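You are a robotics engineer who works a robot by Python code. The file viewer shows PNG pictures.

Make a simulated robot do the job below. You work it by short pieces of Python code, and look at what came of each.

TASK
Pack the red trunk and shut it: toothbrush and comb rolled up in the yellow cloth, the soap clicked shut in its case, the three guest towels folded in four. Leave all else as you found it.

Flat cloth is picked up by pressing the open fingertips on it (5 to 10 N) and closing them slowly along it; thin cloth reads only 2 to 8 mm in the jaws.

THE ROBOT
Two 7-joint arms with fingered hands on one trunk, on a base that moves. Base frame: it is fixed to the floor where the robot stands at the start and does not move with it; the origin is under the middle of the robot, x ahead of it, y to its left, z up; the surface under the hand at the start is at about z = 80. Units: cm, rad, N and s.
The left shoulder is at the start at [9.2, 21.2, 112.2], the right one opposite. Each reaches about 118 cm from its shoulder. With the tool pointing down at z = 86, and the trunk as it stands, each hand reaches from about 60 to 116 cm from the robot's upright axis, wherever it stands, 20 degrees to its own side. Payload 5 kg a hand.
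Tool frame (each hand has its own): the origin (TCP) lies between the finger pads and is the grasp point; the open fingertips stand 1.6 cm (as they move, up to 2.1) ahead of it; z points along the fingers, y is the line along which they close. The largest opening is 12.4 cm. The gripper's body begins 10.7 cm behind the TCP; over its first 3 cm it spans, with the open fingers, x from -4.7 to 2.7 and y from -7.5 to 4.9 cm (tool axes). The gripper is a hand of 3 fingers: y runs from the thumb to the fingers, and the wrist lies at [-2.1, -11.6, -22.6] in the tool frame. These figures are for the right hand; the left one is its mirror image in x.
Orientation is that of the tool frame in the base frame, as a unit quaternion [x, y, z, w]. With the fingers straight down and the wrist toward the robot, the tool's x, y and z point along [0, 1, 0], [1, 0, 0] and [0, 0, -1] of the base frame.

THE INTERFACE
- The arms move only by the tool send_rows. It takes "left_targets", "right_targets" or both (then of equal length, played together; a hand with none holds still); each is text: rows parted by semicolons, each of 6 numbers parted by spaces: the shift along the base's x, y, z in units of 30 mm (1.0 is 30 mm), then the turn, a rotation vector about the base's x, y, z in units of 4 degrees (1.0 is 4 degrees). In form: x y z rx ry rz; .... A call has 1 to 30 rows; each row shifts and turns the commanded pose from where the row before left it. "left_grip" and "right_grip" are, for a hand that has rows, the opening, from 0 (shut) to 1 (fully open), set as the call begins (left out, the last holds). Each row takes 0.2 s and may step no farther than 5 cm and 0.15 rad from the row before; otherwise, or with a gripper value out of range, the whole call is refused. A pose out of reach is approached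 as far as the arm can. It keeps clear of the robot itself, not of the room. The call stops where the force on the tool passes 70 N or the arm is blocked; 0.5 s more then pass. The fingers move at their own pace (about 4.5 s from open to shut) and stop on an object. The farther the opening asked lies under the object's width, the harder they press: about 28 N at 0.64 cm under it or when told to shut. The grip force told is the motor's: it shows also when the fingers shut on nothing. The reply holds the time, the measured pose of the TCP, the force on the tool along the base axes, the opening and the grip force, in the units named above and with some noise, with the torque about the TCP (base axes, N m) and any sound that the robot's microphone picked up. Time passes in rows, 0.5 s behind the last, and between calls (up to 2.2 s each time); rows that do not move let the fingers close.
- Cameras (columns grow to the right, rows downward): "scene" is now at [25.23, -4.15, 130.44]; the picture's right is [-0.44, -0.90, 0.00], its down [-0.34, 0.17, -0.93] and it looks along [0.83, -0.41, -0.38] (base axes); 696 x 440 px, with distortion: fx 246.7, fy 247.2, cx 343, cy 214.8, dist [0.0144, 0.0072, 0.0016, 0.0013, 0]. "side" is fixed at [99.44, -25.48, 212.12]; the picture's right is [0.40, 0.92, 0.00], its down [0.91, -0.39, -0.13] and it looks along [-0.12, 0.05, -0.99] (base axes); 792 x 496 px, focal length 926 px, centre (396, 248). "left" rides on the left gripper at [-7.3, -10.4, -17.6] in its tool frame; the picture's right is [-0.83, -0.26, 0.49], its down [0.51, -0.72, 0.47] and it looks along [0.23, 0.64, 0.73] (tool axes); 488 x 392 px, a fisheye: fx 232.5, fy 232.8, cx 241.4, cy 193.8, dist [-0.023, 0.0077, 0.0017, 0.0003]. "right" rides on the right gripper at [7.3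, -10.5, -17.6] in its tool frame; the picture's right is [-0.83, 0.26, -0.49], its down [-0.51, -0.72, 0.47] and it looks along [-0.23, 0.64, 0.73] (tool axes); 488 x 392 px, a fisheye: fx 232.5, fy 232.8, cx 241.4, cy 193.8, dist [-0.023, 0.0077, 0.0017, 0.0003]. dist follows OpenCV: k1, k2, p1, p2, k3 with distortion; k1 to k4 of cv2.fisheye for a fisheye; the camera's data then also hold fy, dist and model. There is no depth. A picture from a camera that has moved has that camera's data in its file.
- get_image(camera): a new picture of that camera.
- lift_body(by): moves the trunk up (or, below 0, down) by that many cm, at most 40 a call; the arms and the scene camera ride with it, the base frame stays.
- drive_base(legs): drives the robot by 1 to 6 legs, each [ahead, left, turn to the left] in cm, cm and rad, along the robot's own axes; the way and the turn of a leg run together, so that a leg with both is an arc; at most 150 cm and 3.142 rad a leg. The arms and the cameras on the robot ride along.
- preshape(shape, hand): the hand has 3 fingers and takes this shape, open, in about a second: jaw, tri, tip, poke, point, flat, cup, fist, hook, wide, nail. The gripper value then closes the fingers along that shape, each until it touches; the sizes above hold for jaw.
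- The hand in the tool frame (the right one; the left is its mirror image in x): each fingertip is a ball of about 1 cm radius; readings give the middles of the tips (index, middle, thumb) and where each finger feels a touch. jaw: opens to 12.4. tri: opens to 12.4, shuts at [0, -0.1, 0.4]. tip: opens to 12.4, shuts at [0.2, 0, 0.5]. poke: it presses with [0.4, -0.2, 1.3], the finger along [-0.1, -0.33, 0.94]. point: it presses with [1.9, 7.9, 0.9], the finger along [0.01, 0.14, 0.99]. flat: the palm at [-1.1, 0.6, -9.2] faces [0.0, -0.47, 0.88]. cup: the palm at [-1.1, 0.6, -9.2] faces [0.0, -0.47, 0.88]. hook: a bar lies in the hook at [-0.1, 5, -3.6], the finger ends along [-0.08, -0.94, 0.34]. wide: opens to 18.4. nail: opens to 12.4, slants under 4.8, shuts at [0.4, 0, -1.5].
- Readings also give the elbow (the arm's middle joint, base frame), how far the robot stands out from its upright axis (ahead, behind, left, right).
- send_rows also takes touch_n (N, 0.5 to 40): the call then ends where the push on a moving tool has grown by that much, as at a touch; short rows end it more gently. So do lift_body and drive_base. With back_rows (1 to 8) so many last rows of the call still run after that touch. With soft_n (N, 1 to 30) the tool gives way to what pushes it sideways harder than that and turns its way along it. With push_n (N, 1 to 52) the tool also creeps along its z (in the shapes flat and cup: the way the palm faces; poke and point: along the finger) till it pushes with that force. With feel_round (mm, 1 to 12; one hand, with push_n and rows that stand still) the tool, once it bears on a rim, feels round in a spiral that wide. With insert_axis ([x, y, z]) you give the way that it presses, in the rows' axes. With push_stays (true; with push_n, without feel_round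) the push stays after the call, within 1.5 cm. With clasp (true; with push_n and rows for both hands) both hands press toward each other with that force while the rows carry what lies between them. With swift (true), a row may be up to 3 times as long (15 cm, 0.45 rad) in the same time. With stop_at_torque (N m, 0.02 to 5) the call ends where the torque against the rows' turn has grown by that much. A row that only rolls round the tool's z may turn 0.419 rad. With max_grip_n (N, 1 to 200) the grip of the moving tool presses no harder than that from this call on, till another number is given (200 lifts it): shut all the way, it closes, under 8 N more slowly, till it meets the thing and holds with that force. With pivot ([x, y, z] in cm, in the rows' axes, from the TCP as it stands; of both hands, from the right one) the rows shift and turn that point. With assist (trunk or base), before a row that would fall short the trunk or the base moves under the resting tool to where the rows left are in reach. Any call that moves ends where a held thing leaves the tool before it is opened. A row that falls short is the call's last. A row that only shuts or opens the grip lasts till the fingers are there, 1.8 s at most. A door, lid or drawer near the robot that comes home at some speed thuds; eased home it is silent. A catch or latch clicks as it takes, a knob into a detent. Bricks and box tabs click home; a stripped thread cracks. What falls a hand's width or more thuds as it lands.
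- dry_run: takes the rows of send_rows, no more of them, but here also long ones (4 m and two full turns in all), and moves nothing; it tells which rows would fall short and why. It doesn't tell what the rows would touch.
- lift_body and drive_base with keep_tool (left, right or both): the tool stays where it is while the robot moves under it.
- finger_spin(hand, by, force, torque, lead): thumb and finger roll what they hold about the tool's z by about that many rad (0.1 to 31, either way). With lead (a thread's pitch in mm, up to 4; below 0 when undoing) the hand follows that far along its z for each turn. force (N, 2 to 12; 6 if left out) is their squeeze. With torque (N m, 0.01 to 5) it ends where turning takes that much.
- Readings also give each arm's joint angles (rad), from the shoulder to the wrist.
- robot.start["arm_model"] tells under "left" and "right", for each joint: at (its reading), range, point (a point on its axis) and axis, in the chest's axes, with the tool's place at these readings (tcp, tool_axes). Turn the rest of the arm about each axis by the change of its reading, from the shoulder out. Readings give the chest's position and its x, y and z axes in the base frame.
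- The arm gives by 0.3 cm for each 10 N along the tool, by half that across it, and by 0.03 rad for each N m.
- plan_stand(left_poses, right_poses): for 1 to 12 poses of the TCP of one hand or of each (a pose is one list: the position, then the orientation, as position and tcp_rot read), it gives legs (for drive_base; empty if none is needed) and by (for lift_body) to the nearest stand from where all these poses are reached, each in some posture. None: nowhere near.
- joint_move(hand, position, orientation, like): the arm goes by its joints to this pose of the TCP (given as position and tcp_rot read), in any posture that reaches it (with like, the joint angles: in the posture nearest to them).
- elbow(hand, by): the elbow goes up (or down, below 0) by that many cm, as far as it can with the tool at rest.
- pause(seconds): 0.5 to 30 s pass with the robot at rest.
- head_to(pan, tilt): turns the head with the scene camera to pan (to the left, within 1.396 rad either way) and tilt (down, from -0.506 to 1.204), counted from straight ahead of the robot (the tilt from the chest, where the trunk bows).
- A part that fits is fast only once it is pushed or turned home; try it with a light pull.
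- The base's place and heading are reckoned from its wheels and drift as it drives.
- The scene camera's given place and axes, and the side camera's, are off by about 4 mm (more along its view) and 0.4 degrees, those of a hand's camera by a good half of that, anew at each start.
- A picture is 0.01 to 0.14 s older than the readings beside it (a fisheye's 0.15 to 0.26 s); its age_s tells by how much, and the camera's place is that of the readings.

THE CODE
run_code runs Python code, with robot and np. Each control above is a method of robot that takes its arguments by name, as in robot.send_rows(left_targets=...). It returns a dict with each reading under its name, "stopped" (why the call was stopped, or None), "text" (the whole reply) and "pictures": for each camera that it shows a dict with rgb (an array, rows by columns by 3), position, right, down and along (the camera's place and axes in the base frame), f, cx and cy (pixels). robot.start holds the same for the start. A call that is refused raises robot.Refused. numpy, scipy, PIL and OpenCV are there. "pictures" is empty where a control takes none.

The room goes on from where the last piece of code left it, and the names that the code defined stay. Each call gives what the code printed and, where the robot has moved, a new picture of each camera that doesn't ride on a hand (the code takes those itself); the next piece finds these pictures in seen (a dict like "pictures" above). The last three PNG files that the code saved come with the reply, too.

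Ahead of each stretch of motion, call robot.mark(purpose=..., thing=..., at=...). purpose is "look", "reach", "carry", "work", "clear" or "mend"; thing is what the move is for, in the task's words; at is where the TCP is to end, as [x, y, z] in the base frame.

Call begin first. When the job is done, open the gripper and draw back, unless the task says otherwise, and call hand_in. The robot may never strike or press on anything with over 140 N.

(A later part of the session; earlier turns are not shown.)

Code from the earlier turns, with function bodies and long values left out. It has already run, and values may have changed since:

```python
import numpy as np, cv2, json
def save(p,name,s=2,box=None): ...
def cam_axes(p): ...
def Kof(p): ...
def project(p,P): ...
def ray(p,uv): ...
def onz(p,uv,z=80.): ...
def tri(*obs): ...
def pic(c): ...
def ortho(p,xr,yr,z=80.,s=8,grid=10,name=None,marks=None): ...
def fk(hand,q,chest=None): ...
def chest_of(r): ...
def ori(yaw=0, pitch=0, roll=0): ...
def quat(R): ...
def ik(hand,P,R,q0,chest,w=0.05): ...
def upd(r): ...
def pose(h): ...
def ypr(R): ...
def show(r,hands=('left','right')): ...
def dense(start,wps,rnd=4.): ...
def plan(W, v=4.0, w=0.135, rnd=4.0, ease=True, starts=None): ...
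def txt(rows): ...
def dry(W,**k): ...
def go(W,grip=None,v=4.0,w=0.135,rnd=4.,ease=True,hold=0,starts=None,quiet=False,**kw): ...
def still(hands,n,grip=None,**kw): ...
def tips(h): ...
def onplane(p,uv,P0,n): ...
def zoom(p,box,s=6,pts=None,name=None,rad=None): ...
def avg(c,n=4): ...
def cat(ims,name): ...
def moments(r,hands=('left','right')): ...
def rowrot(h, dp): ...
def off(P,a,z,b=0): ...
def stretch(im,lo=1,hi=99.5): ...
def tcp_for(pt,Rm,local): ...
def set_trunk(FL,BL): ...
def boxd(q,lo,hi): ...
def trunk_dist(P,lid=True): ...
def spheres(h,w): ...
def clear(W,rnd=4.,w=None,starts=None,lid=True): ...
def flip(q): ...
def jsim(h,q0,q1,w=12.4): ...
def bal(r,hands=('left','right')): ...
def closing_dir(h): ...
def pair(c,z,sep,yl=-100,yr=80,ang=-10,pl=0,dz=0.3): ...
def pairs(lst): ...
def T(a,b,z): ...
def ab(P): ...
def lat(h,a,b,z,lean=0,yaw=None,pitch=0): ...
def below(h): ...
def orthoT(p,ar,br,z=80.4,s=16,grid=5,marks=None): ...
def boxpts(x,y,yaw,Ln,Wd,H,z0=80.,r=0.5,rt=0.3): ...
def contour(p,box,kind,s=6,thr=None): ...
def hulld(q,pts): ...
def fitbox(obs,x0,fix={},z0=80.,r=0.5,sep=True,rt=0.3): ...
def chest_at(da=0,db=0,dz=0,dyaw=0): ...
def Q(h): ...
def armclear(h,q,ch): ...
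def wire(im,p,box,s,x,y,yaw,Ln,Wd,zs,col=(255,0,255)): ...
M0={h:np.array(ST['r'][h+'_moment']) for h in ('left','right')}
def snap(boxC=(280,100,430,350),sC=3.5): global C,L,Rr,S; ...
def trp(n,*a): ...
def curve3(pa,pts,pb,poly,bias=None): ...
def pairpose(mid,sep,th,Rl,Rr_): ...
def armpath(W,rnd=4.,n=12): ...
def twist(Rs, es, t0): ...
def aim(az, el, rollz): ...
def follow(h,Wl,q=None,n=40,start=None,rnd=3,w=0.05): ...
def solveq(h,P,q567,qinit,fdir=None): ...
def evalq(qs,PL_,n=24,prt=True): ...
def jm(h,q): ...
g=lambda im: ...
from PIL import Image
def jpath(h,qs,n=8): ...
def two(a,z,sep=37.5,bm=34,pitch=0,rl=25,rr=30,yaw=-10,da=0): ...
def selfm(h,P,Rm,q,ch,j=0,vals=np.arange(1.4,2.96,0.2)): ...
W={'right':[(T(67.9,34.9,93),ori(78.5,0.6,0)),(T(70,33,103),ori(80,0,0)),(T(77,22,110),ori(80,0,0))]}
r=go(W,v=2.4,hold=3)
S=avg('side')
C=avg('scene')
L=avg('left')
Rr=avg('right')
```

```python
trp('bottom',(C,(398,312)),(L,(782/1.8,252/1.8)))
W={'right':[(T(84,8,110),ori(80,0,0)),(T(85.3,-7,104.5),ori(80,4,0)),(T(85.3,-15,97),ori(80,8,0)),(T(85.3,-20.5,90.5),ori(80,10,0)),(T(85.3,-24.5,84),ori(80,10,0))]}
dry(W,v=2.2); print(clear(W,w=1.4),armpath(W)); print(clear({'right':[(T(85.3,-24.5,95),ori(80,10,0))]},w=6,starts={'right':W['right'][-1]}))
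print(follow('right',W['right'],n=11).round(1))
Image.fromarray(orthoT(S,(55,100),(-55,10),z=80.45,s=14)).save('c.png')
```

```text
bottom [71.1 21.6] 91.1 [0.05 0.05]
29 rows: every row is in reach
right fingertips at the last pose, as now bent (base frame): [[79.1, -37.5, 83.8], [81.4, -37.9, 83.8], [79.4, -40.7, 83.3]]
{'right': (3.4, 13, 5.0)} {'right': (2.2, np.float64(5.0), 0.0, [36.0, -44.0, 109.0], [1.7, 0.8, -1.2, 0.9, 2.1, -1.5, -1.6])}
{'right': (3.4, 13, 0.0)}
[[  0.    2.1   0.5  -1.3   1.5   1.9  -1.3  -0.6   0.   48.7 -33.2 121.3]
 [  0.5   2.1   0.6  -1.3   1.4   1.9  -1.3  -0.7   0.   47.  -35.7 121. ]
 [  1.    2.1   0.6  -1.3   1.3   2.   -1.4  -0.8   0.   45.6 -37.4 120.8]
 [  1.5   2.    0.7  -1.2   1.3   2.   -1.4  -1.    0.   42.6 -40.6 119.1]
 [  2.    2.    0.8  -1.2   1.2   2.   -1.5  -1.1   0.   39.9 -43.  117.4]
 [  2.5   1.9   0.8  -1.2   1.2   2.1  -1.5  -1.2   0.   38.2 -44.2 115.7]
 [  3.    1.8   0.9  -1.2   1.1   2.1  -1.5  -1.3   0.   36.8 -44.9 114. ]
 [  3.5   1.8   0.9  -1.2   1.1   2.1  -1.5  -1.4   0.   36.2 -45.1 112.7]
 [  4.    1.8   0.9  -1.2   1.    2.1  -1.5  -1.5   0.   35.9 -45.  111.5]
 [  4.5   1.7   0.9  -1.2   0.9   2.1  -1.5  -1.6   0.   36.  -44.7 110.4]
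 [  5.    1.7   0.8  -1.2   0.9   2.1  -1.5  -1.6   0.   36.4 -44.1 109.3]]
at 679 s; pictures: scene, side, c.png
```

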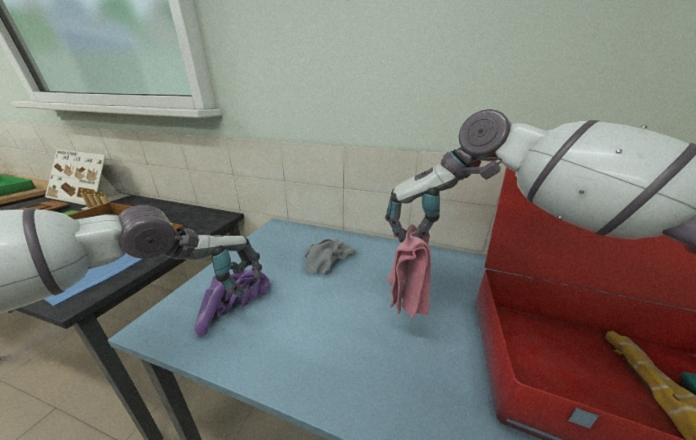

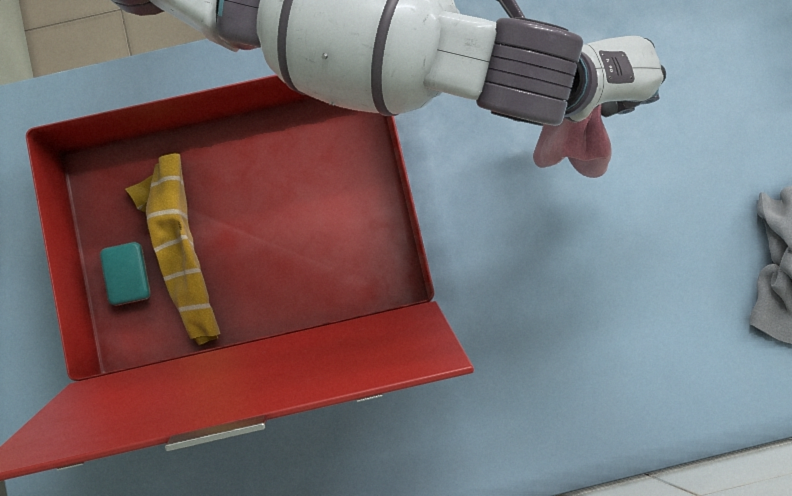

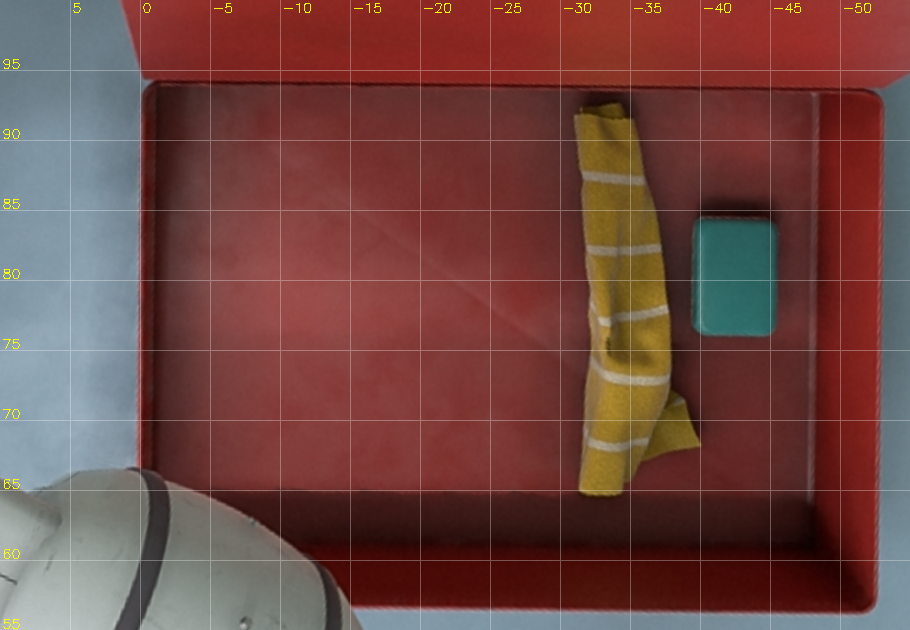

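```python
W={'right':[(T(84,8,109.5),ori(80,0,0)),(T(85.3,-7,104),ori(80,3,0)),(T(85.3,-14,97.5),ori(80,5,0))]}
r=go(W,v=2.4)
S=avg('side'); C=avg('scene'); L=avg('left'); Rr=avg('right')
zoom(C,(440,200,640,420),4.5,name='a.png')
cat([cv2.resize(L['rgb'],None,fx=1.8,fy=1.8),cv2.resize(Rr['rgb'],None,fx=1.8,fy=1.8)],'b.png')
W2={'right':[(T(85.3,-20.5,90.5),ori(80,6,0)),(T(85.3,-24.5,84),ori(80,6,0))]}
print(armpath(W2),clear(W2))
```

```text
t 683.0 stopped: None
  right [81.56, -28.68, 97.49] ypr [79.7  4.9  0.1] F [-0.1, 0.2, -0.6] w 0.99 gf 19.3 elb [37.2, -44.79, 114.61]
  > right joints allow a turn about the tool's z of: [4.189, -1.745]
{'right': (2.5, np.float64(2.0), 0.0, [36.0, -44.0, 110.0], [1.7, 0.9, -1.2, 0.9, 2.1, -1.5, -1.6])} {'right': (3.7, 13, 2.0)}
at 684 s; pictures: scene, side, a.png, b.png
```

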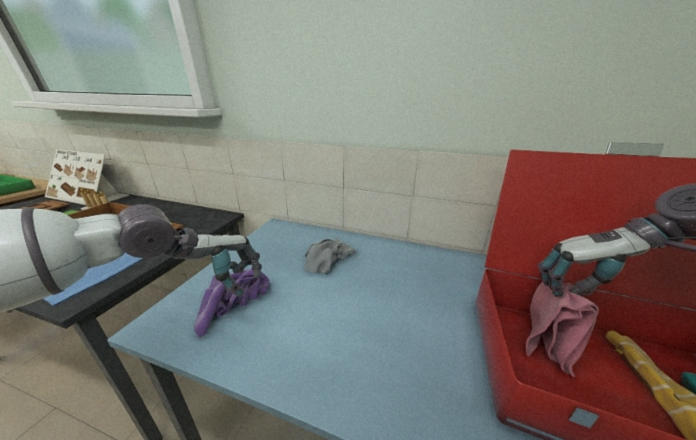

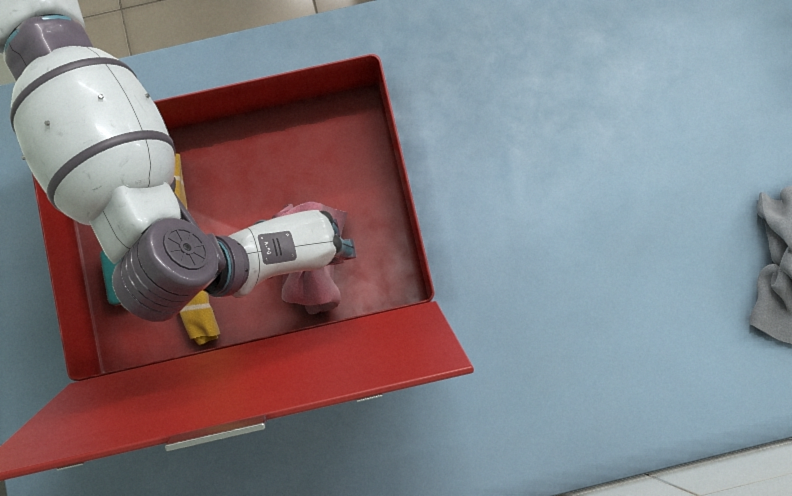

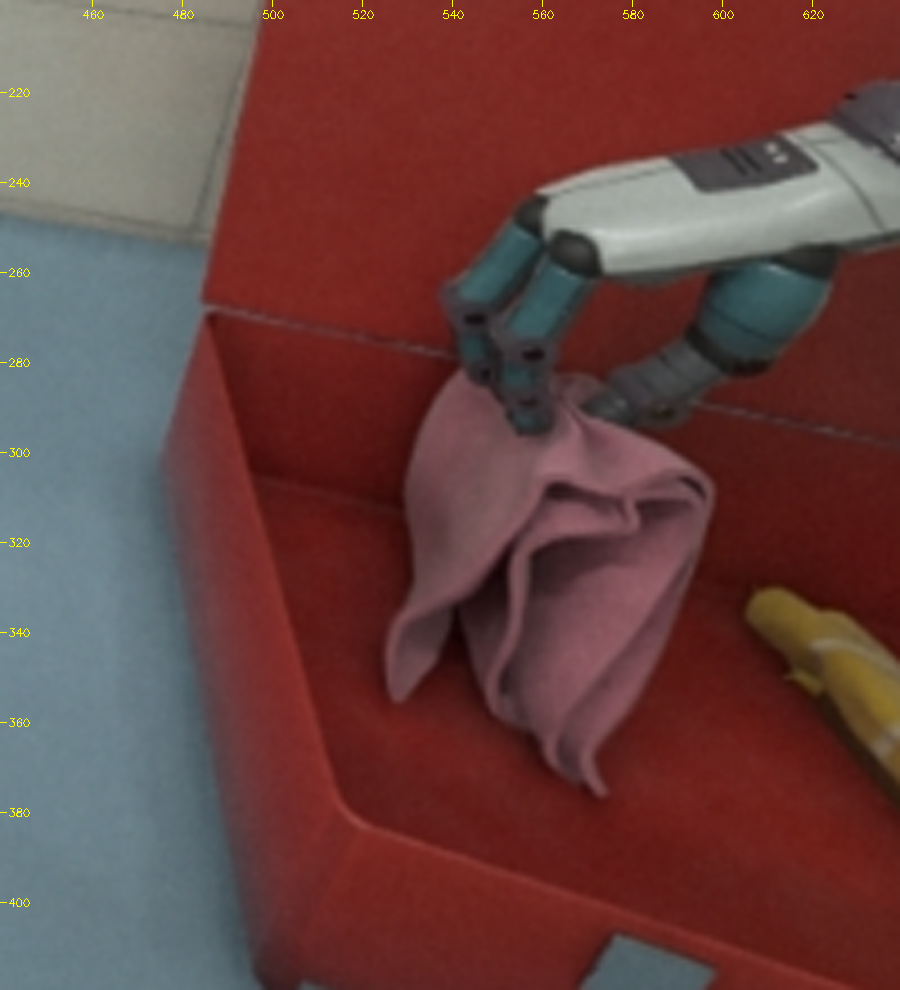

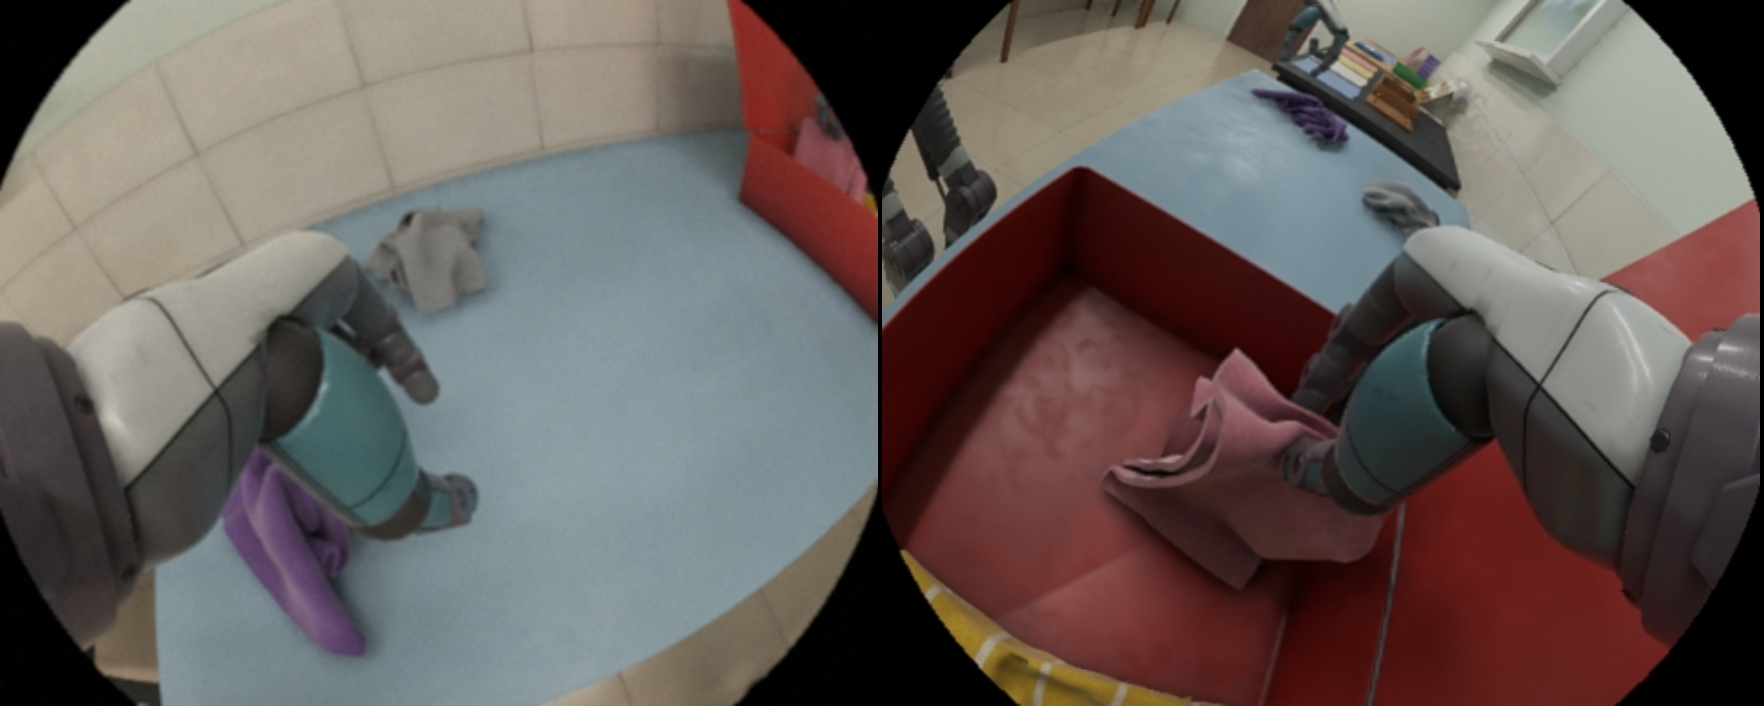

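```python
robot.mark(purpose='mend',thing='pink guest towel',at=[float(x) for x in T(85.3,-26,83.6)])
W={'right':[(T(85.3,-12,100.8),ori(80,5,0)),(T(85.3,-4.0,101),ori(80,8,0))]}
print(clear(W))
r=go(W,v=1.5,hold=3,rnd=2)
C1=pic('scene')
W={'right':[(T(85.3,-10,98),ori(80,8,0)),(T(85.3,-16,94.2),ori(80,8,0)),(T(85.3,-22,88.5),ori(80,6,0)),(T(85.3,-26,83.8),ori(80,6,0))]}
robot.mark(purpose='carry',thing='pink guest towel',at=[float(x) for x in T(85.3,-26,83.6)])
r=go(W,v=1.6,hold=1)
S=avg('side'); C=avg('scene'); L=avg('left'); Rr=avg('right')
zoom(C1,(440,200,660,420),4,name='c.png')
zoom(C,(460,230,680,440),4,name='a.png')
cat([cv2.resize(Rr['rgb'],None,fx=2,fy=2)],'b.png')
```

```text
{'right': (7.2, 1, 2.0)}
t 686.5 stopped: None
  right [83.32, -18.74, 100.94] ypr [80.2  7.9 -0. ] F [-0.1, 0.2, -0.7] w 0.96 gf 20.2 elb [40.09, -42.59, 115.21]
  > left_mean force: [-0.88, 0.21, 0.58]
  > right_mean force: [0.0, 0.27, -0.73]
  > right joints allow a turn about the tool's z of: [4.014, -1.92]
t 691.0 stopped: None
  right [79.39, -40.35, 83.96] ypr [80.1  6.3  0.1] F [-0.1, 0.5, 1.9] w 0.96 gf 20.1 elb [36.31, -44.4, 109.89]
  > right joints allow a turn about the tool's z of: [4.363, -1.396]
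at 691 s; pictures: scene, side, c.png, a.png, b.png
```

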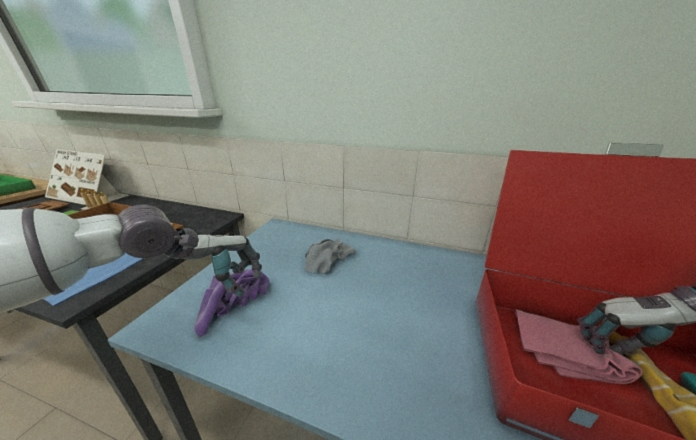

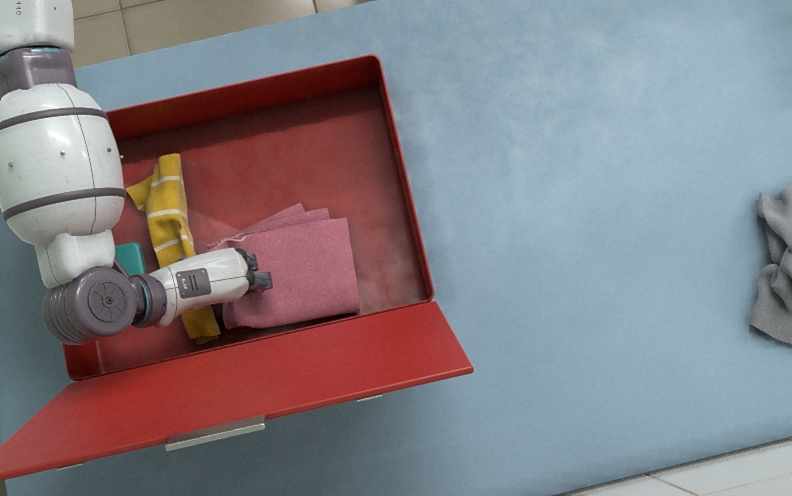

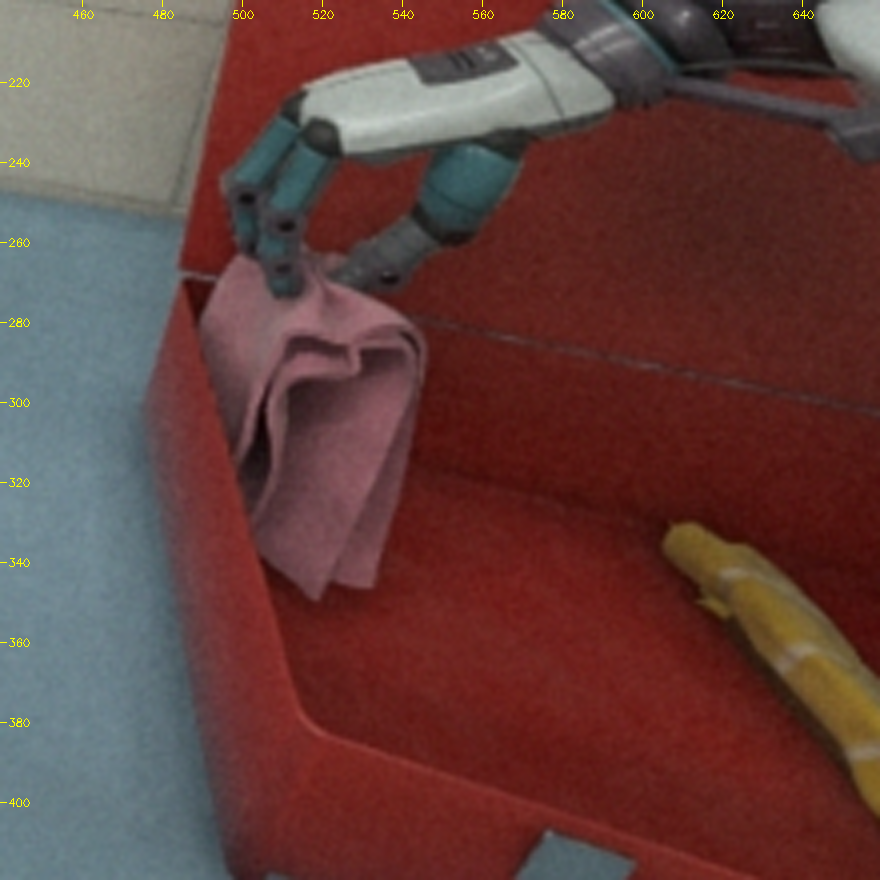

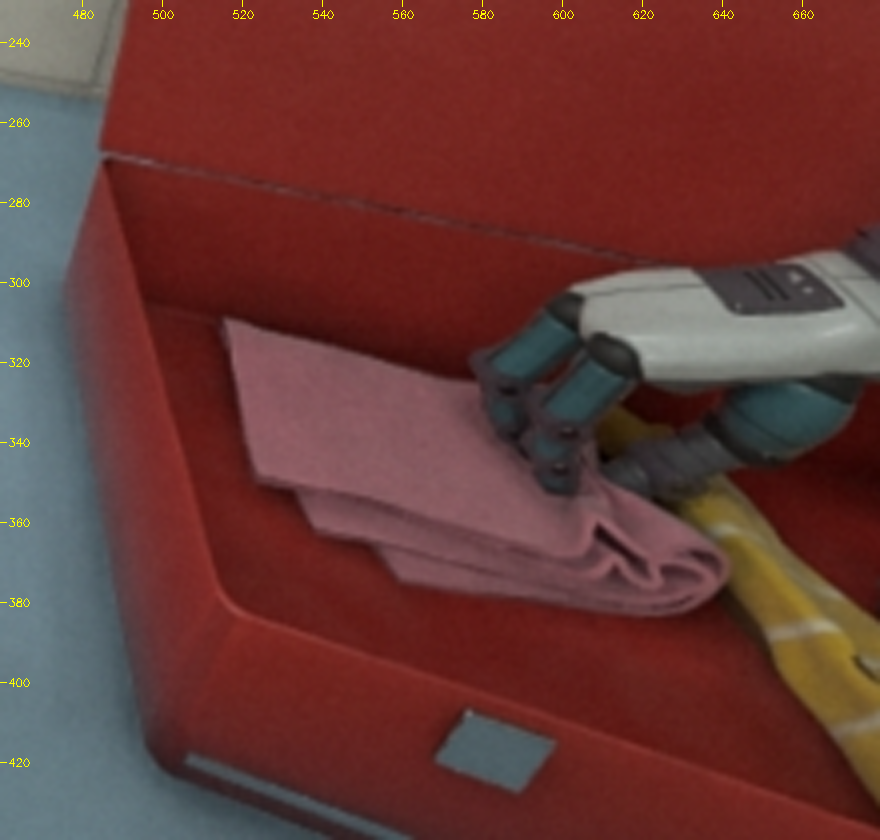

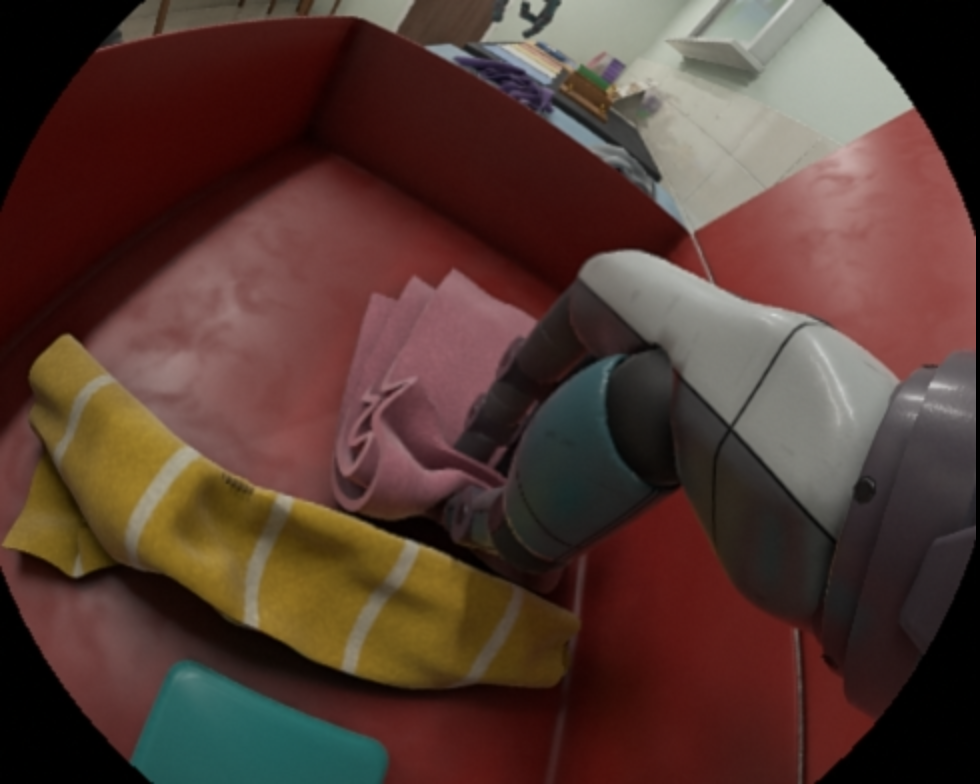

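```python
Image.fromarray(orthoT(S,(60,100),(-40,5),z=81.2,s=14)).save('c.png'); im0=orthoT(S,(65,100),(-40,5),z=81.2,s=14)
robot.mark(purpose='work',thing='pink guest towel',at=[float(x) for x in T(85.3,-26,85.2)])
p,Rm=pose('right')
W={'right':[(p+T(0,7.3,0),Rm)]}
r=go(W,v=0.8,push_n=4)
S=avg('side'); C=avg('scene')
Image.fromarray(np.c_['1',im0,orthoT(S,(65,100),(-40,5),z=81.2,s=14)]).save('c.png')
zoom(C,(460,230,680,440),4,name='a.png')
```

```text
t 693.6 stopped: None
  right [80.72, -33.27, 83.85] ypr [80.   6.   0.1] F [0.0, -0.5, 1.9] w 0.96 gf 19.5 elb [36.5, -43.98, 108.9]
  > right joints allow a turn about the tool's z of: [4.189, -1.571]
at 694 s; pictures: scene, side, c.png, a.png
```

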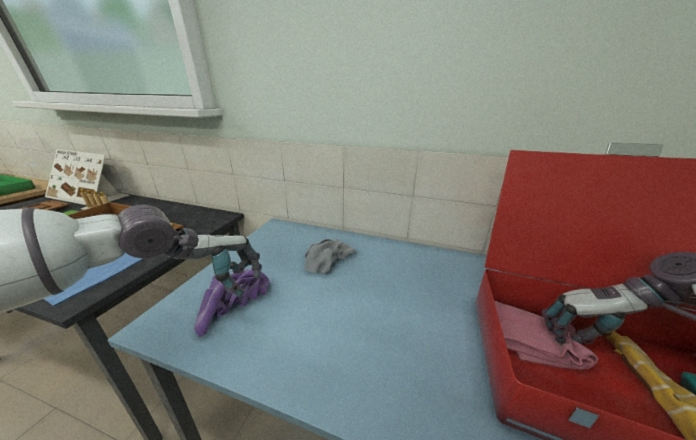

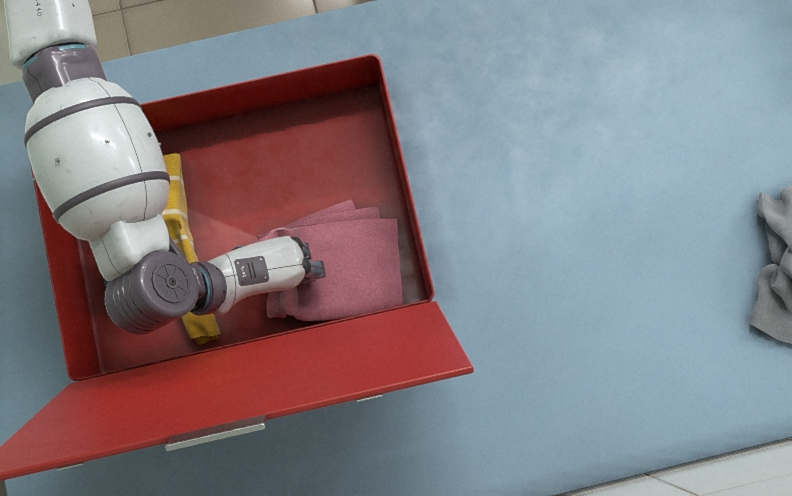

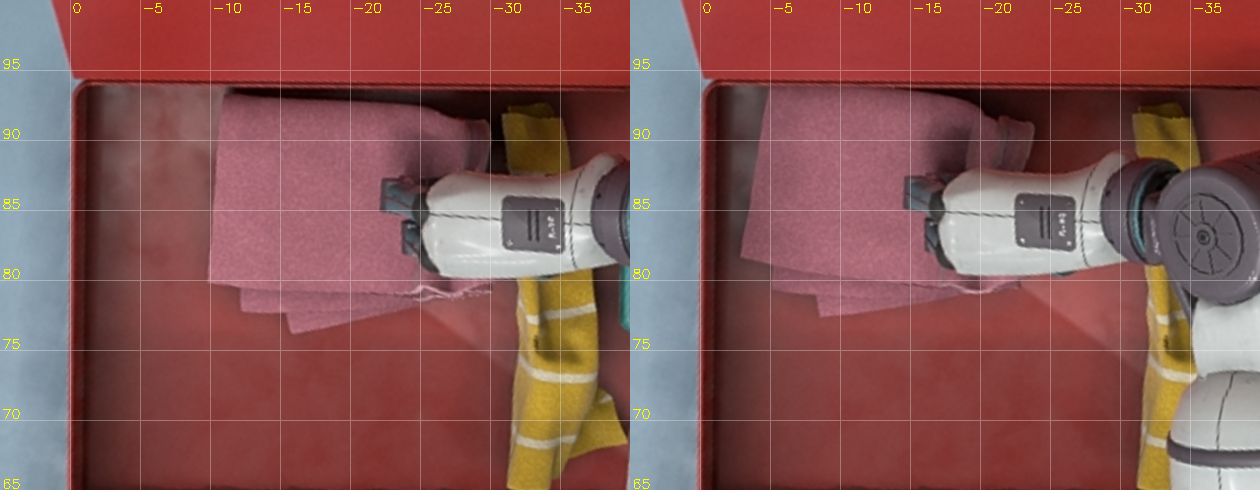

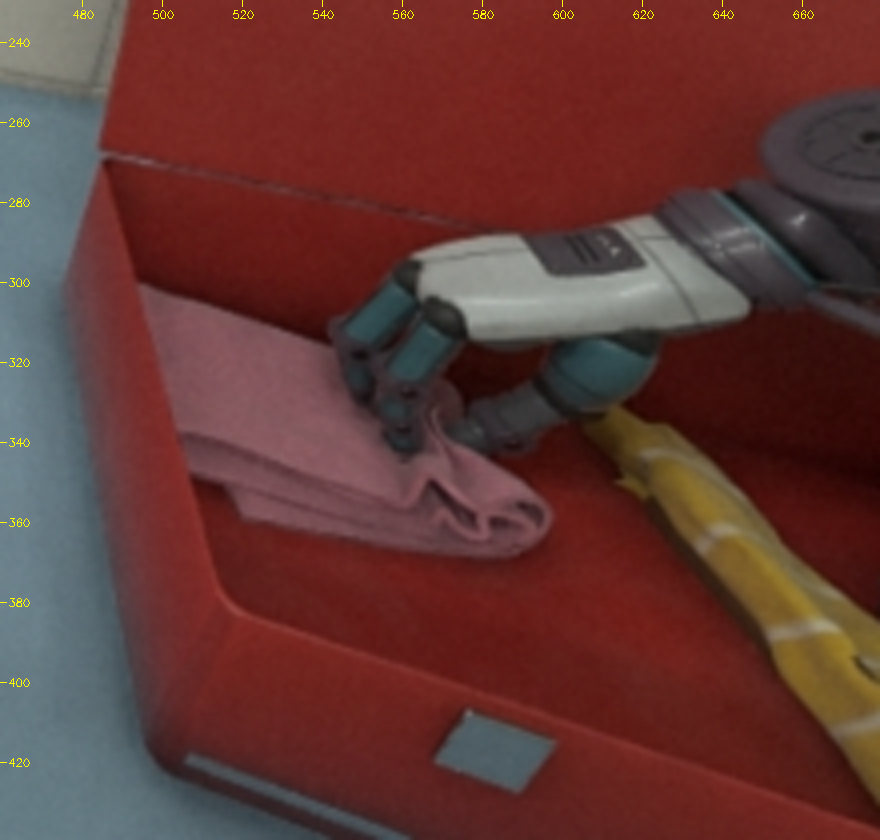

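```python
W={'right':[(T(85.2,-20,88),ori(80,10,0)),(T(85,-25,87.5),ori(80,13,0)),(T(85,-27,85.0),ori(80,13,0))]}
print(armpath(W),clear(W))
r=go(W,v=1.2,rnd=2,hold=1)
S=avg('side'); C=avg('scene')
Image.fromarray(np.c_['1',im0,orthoT(S,(65,100),(-40,5),z=81.2,s=14)]).save('c.png')
zoom(C,(460,230,680,440),4,name='a.png')
```

```text
{'right': (2.5, np.float64(3.0), 0.0, [36.0, -44.0, 109.0], [1.7, 0.8, -1.1, 0.8, 2.2, -1.6, -1.7])} {'right': (3.7, 13, 3.0)}
t 696.3 stopped: None
  right [79.03, -41.25, 84.88] ypr [79.9 13.2  0.2] F [0.0, 0.3, -0.6] w 0.9 gf 20.2 elb [36.49, -43.91, 108.91]
  > right joints allow a turn about the tool's z of: [4.712, -0.698]
at 696 s; pictures: scene, side, c.png, a.png
```

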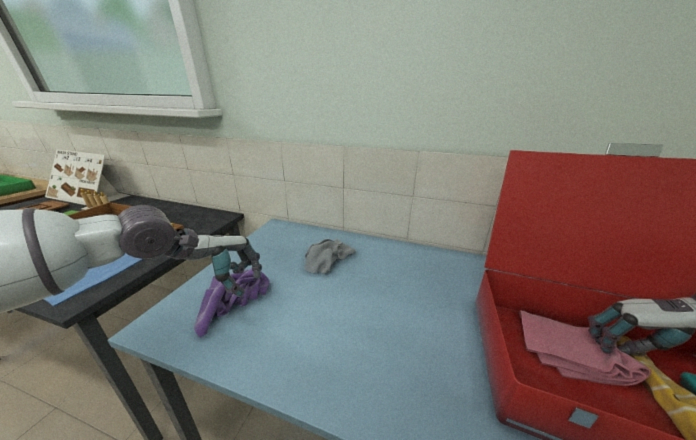

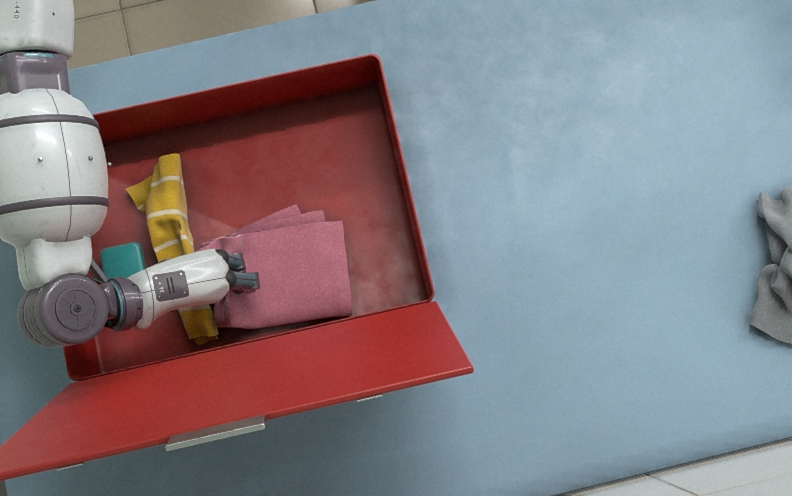

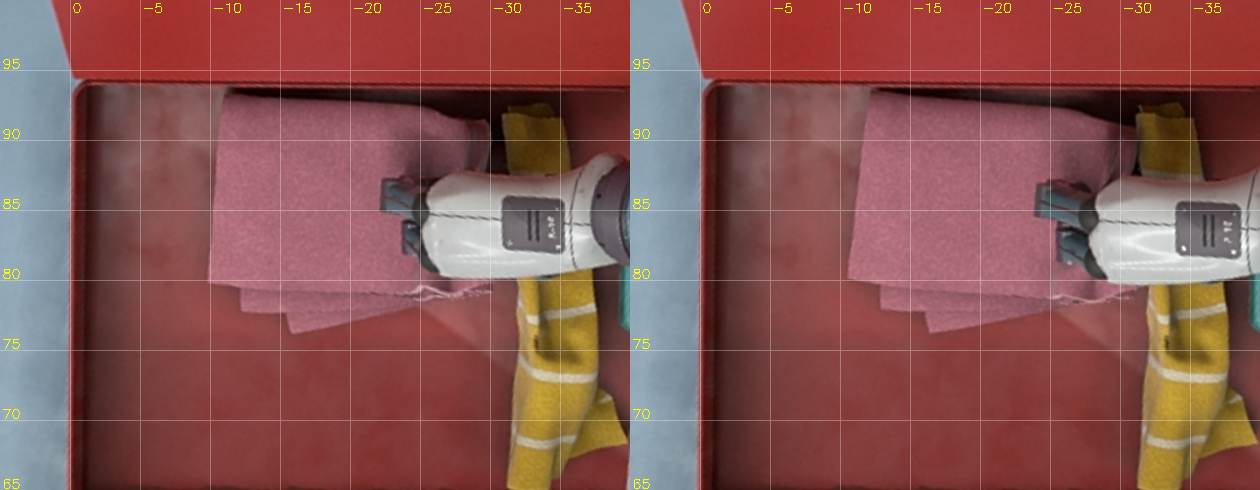

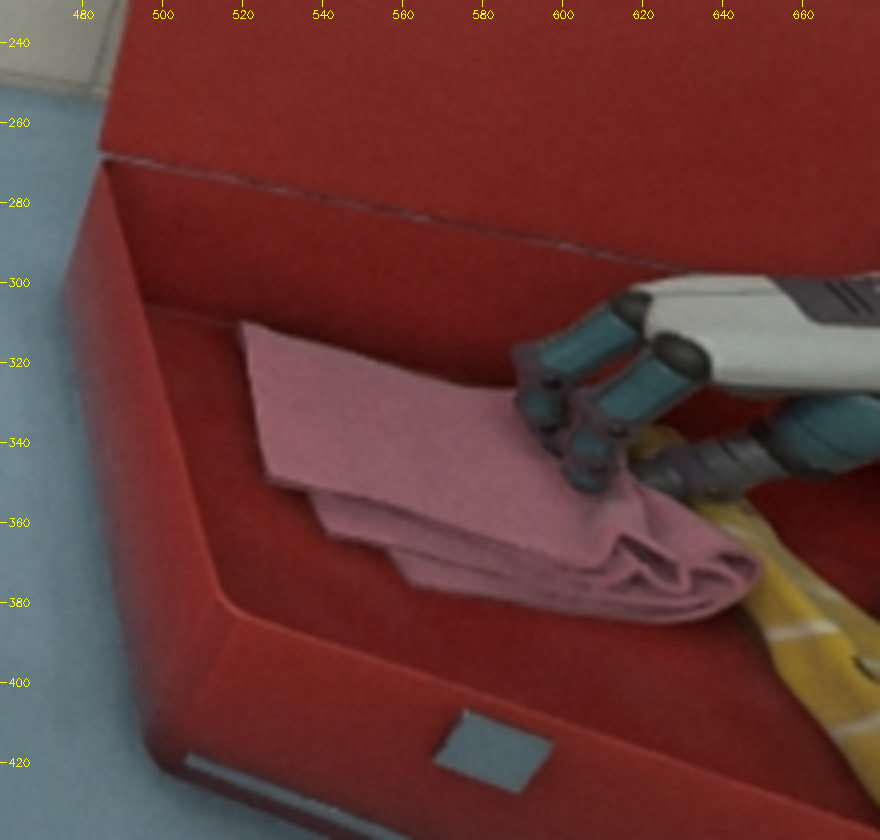

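```python
W={'right':[(T(84.5,-20,94),ori(80,28,0)),(T(84,-12,101),ori(80,45,0)),(T(84,-5,102),ori(80,52,0))]}
d=dry(W,v=2); print(armpath(W),clear(W))
if 'every row' in d['text']:
    robot.mark(purpose='mend',thing='pink guest towel',at=[float(x) for x in T(84.5,-25,85)])
    r=go(W,v=2,hold=3)
    S=avg('side'); C=avg('scene'); Rr=avg('right')
    zoom(C,(440,200,660,420),4,name='a.png')
    cat([cv2.resize(Rr['rgb'],None,fx=2,fy=2)],'b.png')
```

```text
17 rows: every row is in reach
right fingertips at the last pose, as now bent (base frame): [[81.1, -18.2, 102.7], [83.6, -18.7, 102.8], [81.7, -20.4, 100.5]]
{'right': (2.3, np.float64(0.0), 0.0, [35.0, -43.0, 104.0], [1.5, 0.8, -0.9, 1.1, 2.6, -1.4, -1.5])} {'right': (3.6, 13, 0.0)}
t 700.4 stopped: None
  right [81.84, -19.57, 102.1] ypr [80.4 52.  -0.4] F [0.1, -0.5, -0.5] w 0.84 gf 19.9 elb [35.81, -41.2, 101.3]
  > left_mean force: [-0.45, 0.16, 0.39]
  > right_mean force: [0.17, -0.34, -0.47]
  > right joints allow a turn about the tool's z of: [4.538, -1.571]
at 701 s; pictures: scene, side, a.png, b.png
```

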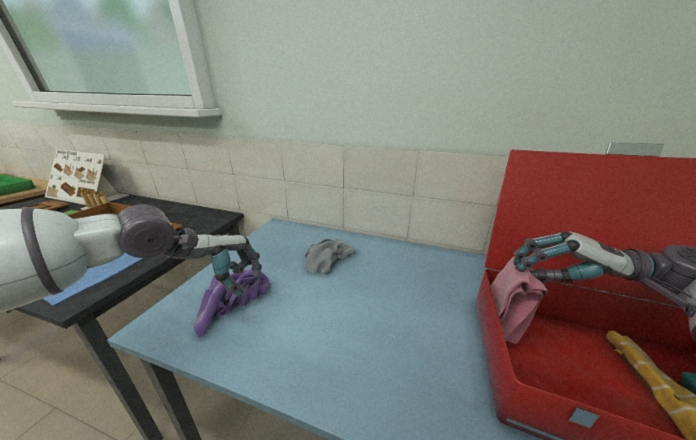

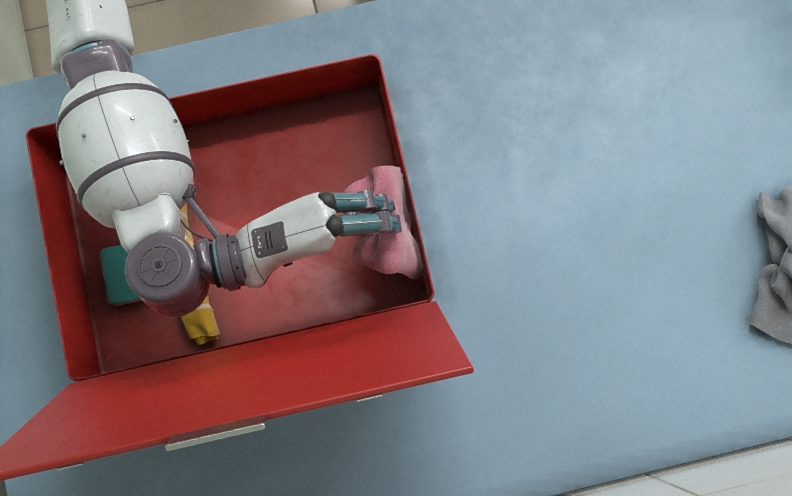

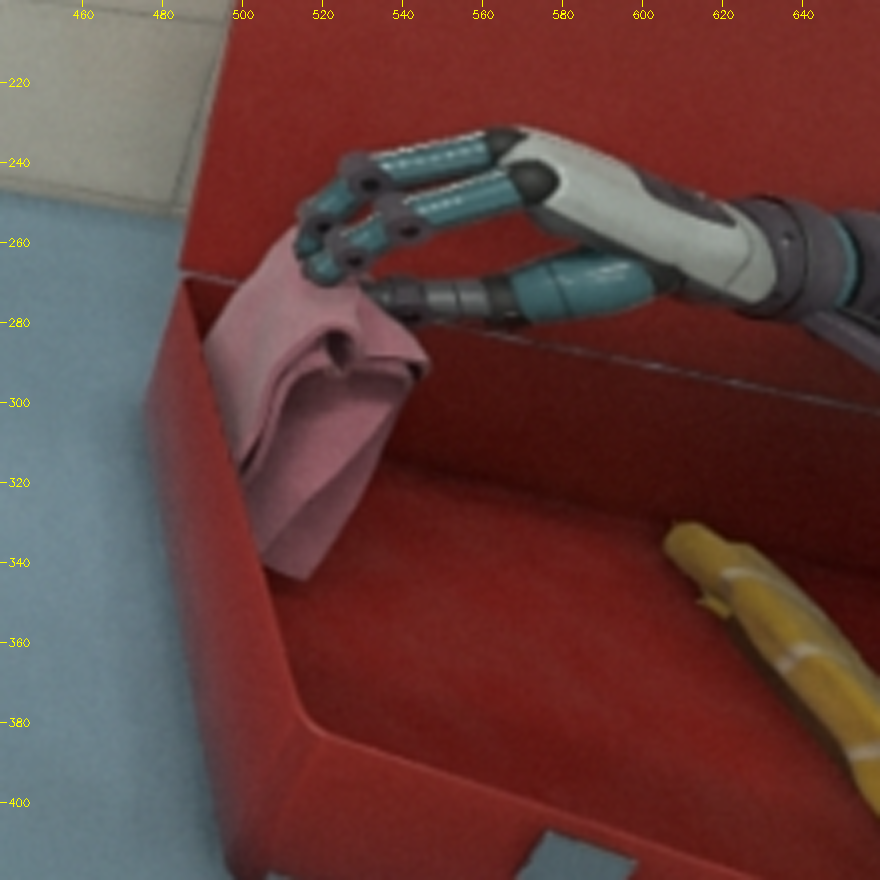

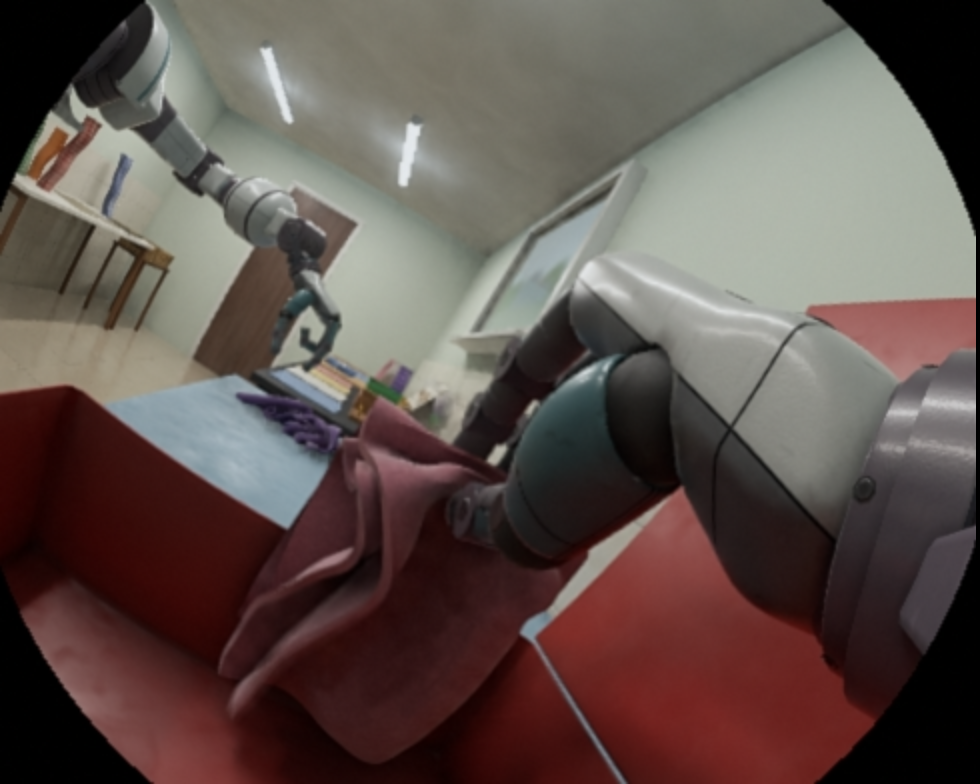

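```python
trp('outer near',(C,(515,344)),(Rr,(235/2,715/2)))
print(ab(onz(Rr,(222/2,672/2),85).ravel()),ab(onz(Rr,(380/2,763/2),85).ravel()))
print(armclear('right',Q('right'),chest_at()))
W={'right':[(T(84.5,-7,98),ori(80,48,0)),(T(84.5,-12,94.5),ori(80,38,0)),(T(84.5,-18,90),ori(80,26,0)),(T(84.5,-24,85.3),ori(80,13,0))]}
print(armpath(W),clear(W))
for row in follow('right',W['right'],n=9): print(row.round(1),armclear('right',row[1:8],chest_at())[0])
```

```text
outer near [78.6 -6.4] 83.5 [0.29 0.29]
[77.3 -4.8] [87.  -7.1]
([np.float64(12.8), np.float64(3.7)], array([ 36., -41., 101.]))
{'right': (3.0, np.float64(1.0), 0.0, [35.0, -44.0, 106.0], [1.6, 0.8, -0.9, 0.9, 2.0, -1.6, -1.6])} {'right': (4.3, 13, 3.96)}
[  0.    1.5   0.7  -0.7   1.1   2.5  -1.4  -1.4   0.   35.8 -41.2 101.2] [np.float64(12.8), np.float64(3.7)]
[  0.5   1.5   0.7  -0.7   1.1   2.5  -1.4  -1.4   0.   35.8 -41.2 101.3] [np.float64(12.8), np.float64(3.3)]
[  1.    1.5   0.7  -0.7   1.1   2.4  -1.5  -1.4   0.   35.8 -41.3 101.4] [np.float64(12.8), np.float64(2.9)]
[  1.5   1.5   0.8  -0.7   1.    2.4  -1.5  -1.5   0.   35.7 -41.8 102.3] [np.float64(13.2), np.float64(3.3)]
[  2.    1.5   0.8  -0.8   1.    2.3  -1.5  -1.5   0.   35.5 -42.4 103.2] [np.float64(13.7), np.float64(3.3)]
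[  2.5   1.5   0.8  -0.8   1.    2.3  -1.5  -1.5   0.   35.4 -43.  104.2] [np.float64(14.3), np.float64(3.3)]
[  3.    1.6   0.8  -0.8   1.    2.2  -1.6  -1.5   0.   35.4 -43.4 105. ] [np.float64(14.7), np.float64(3.3)]
[  3.5   1.6   0.8  -0.9   0.9   2.1  -1.6  -1.5   0.   35.4 -43.7 105.7] [np.float64(15.1), np.float64(3.2)]
[  4.    1.6   0.8  -0.9   0.9   2.   -1.6  -1.6   0.   35.4 -43.9 106.3] [np.float64(15.4), np.float64(3.1)]
at 701 s; pictures: none, as the robot has not moved
```

```python
W={'right':[(T(84.5,-6.2,99.2),ori(80,50,0)),(T(84.5,-9,97),ori(80,45,0)),(T(84.5,-13.5,94),ori(80,37,0)),(T(84.5,-19,89.8),ori(80,25,0)),(T(84.5,-24,85.3),ori(80,12,0))]}
robot.mark(purpose='carry',thing='pink guest towel',at=[float(x) for x in T(84.5,-24,85.3)])
r=go(W,v=1.5,w=0.08,hold=1)
S=avg('side'); C=avg('scene'); Rr=avg('right')
Image.fromarray(np.c_['1',im0,orthoT(S,(65,100),(-40,5),z=81.2,s=14)]).save('c.png')
zoom(C,(460,230,680,440),4,name='a.png')
```

```text
t 705.8 stopped: None
  right [79.02, -38.3, 85.25] ypr [80.  12.2 -0.2] F [0.0, 0.6, -0.3] w 0.55 gf 19.8 elb [35.19, -43.8, 105.99]
  > right joints allow a turn about the tool's z of: [4.363, -1.396]
at 706 s; pictures: scene, side, c.png, a.png
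```

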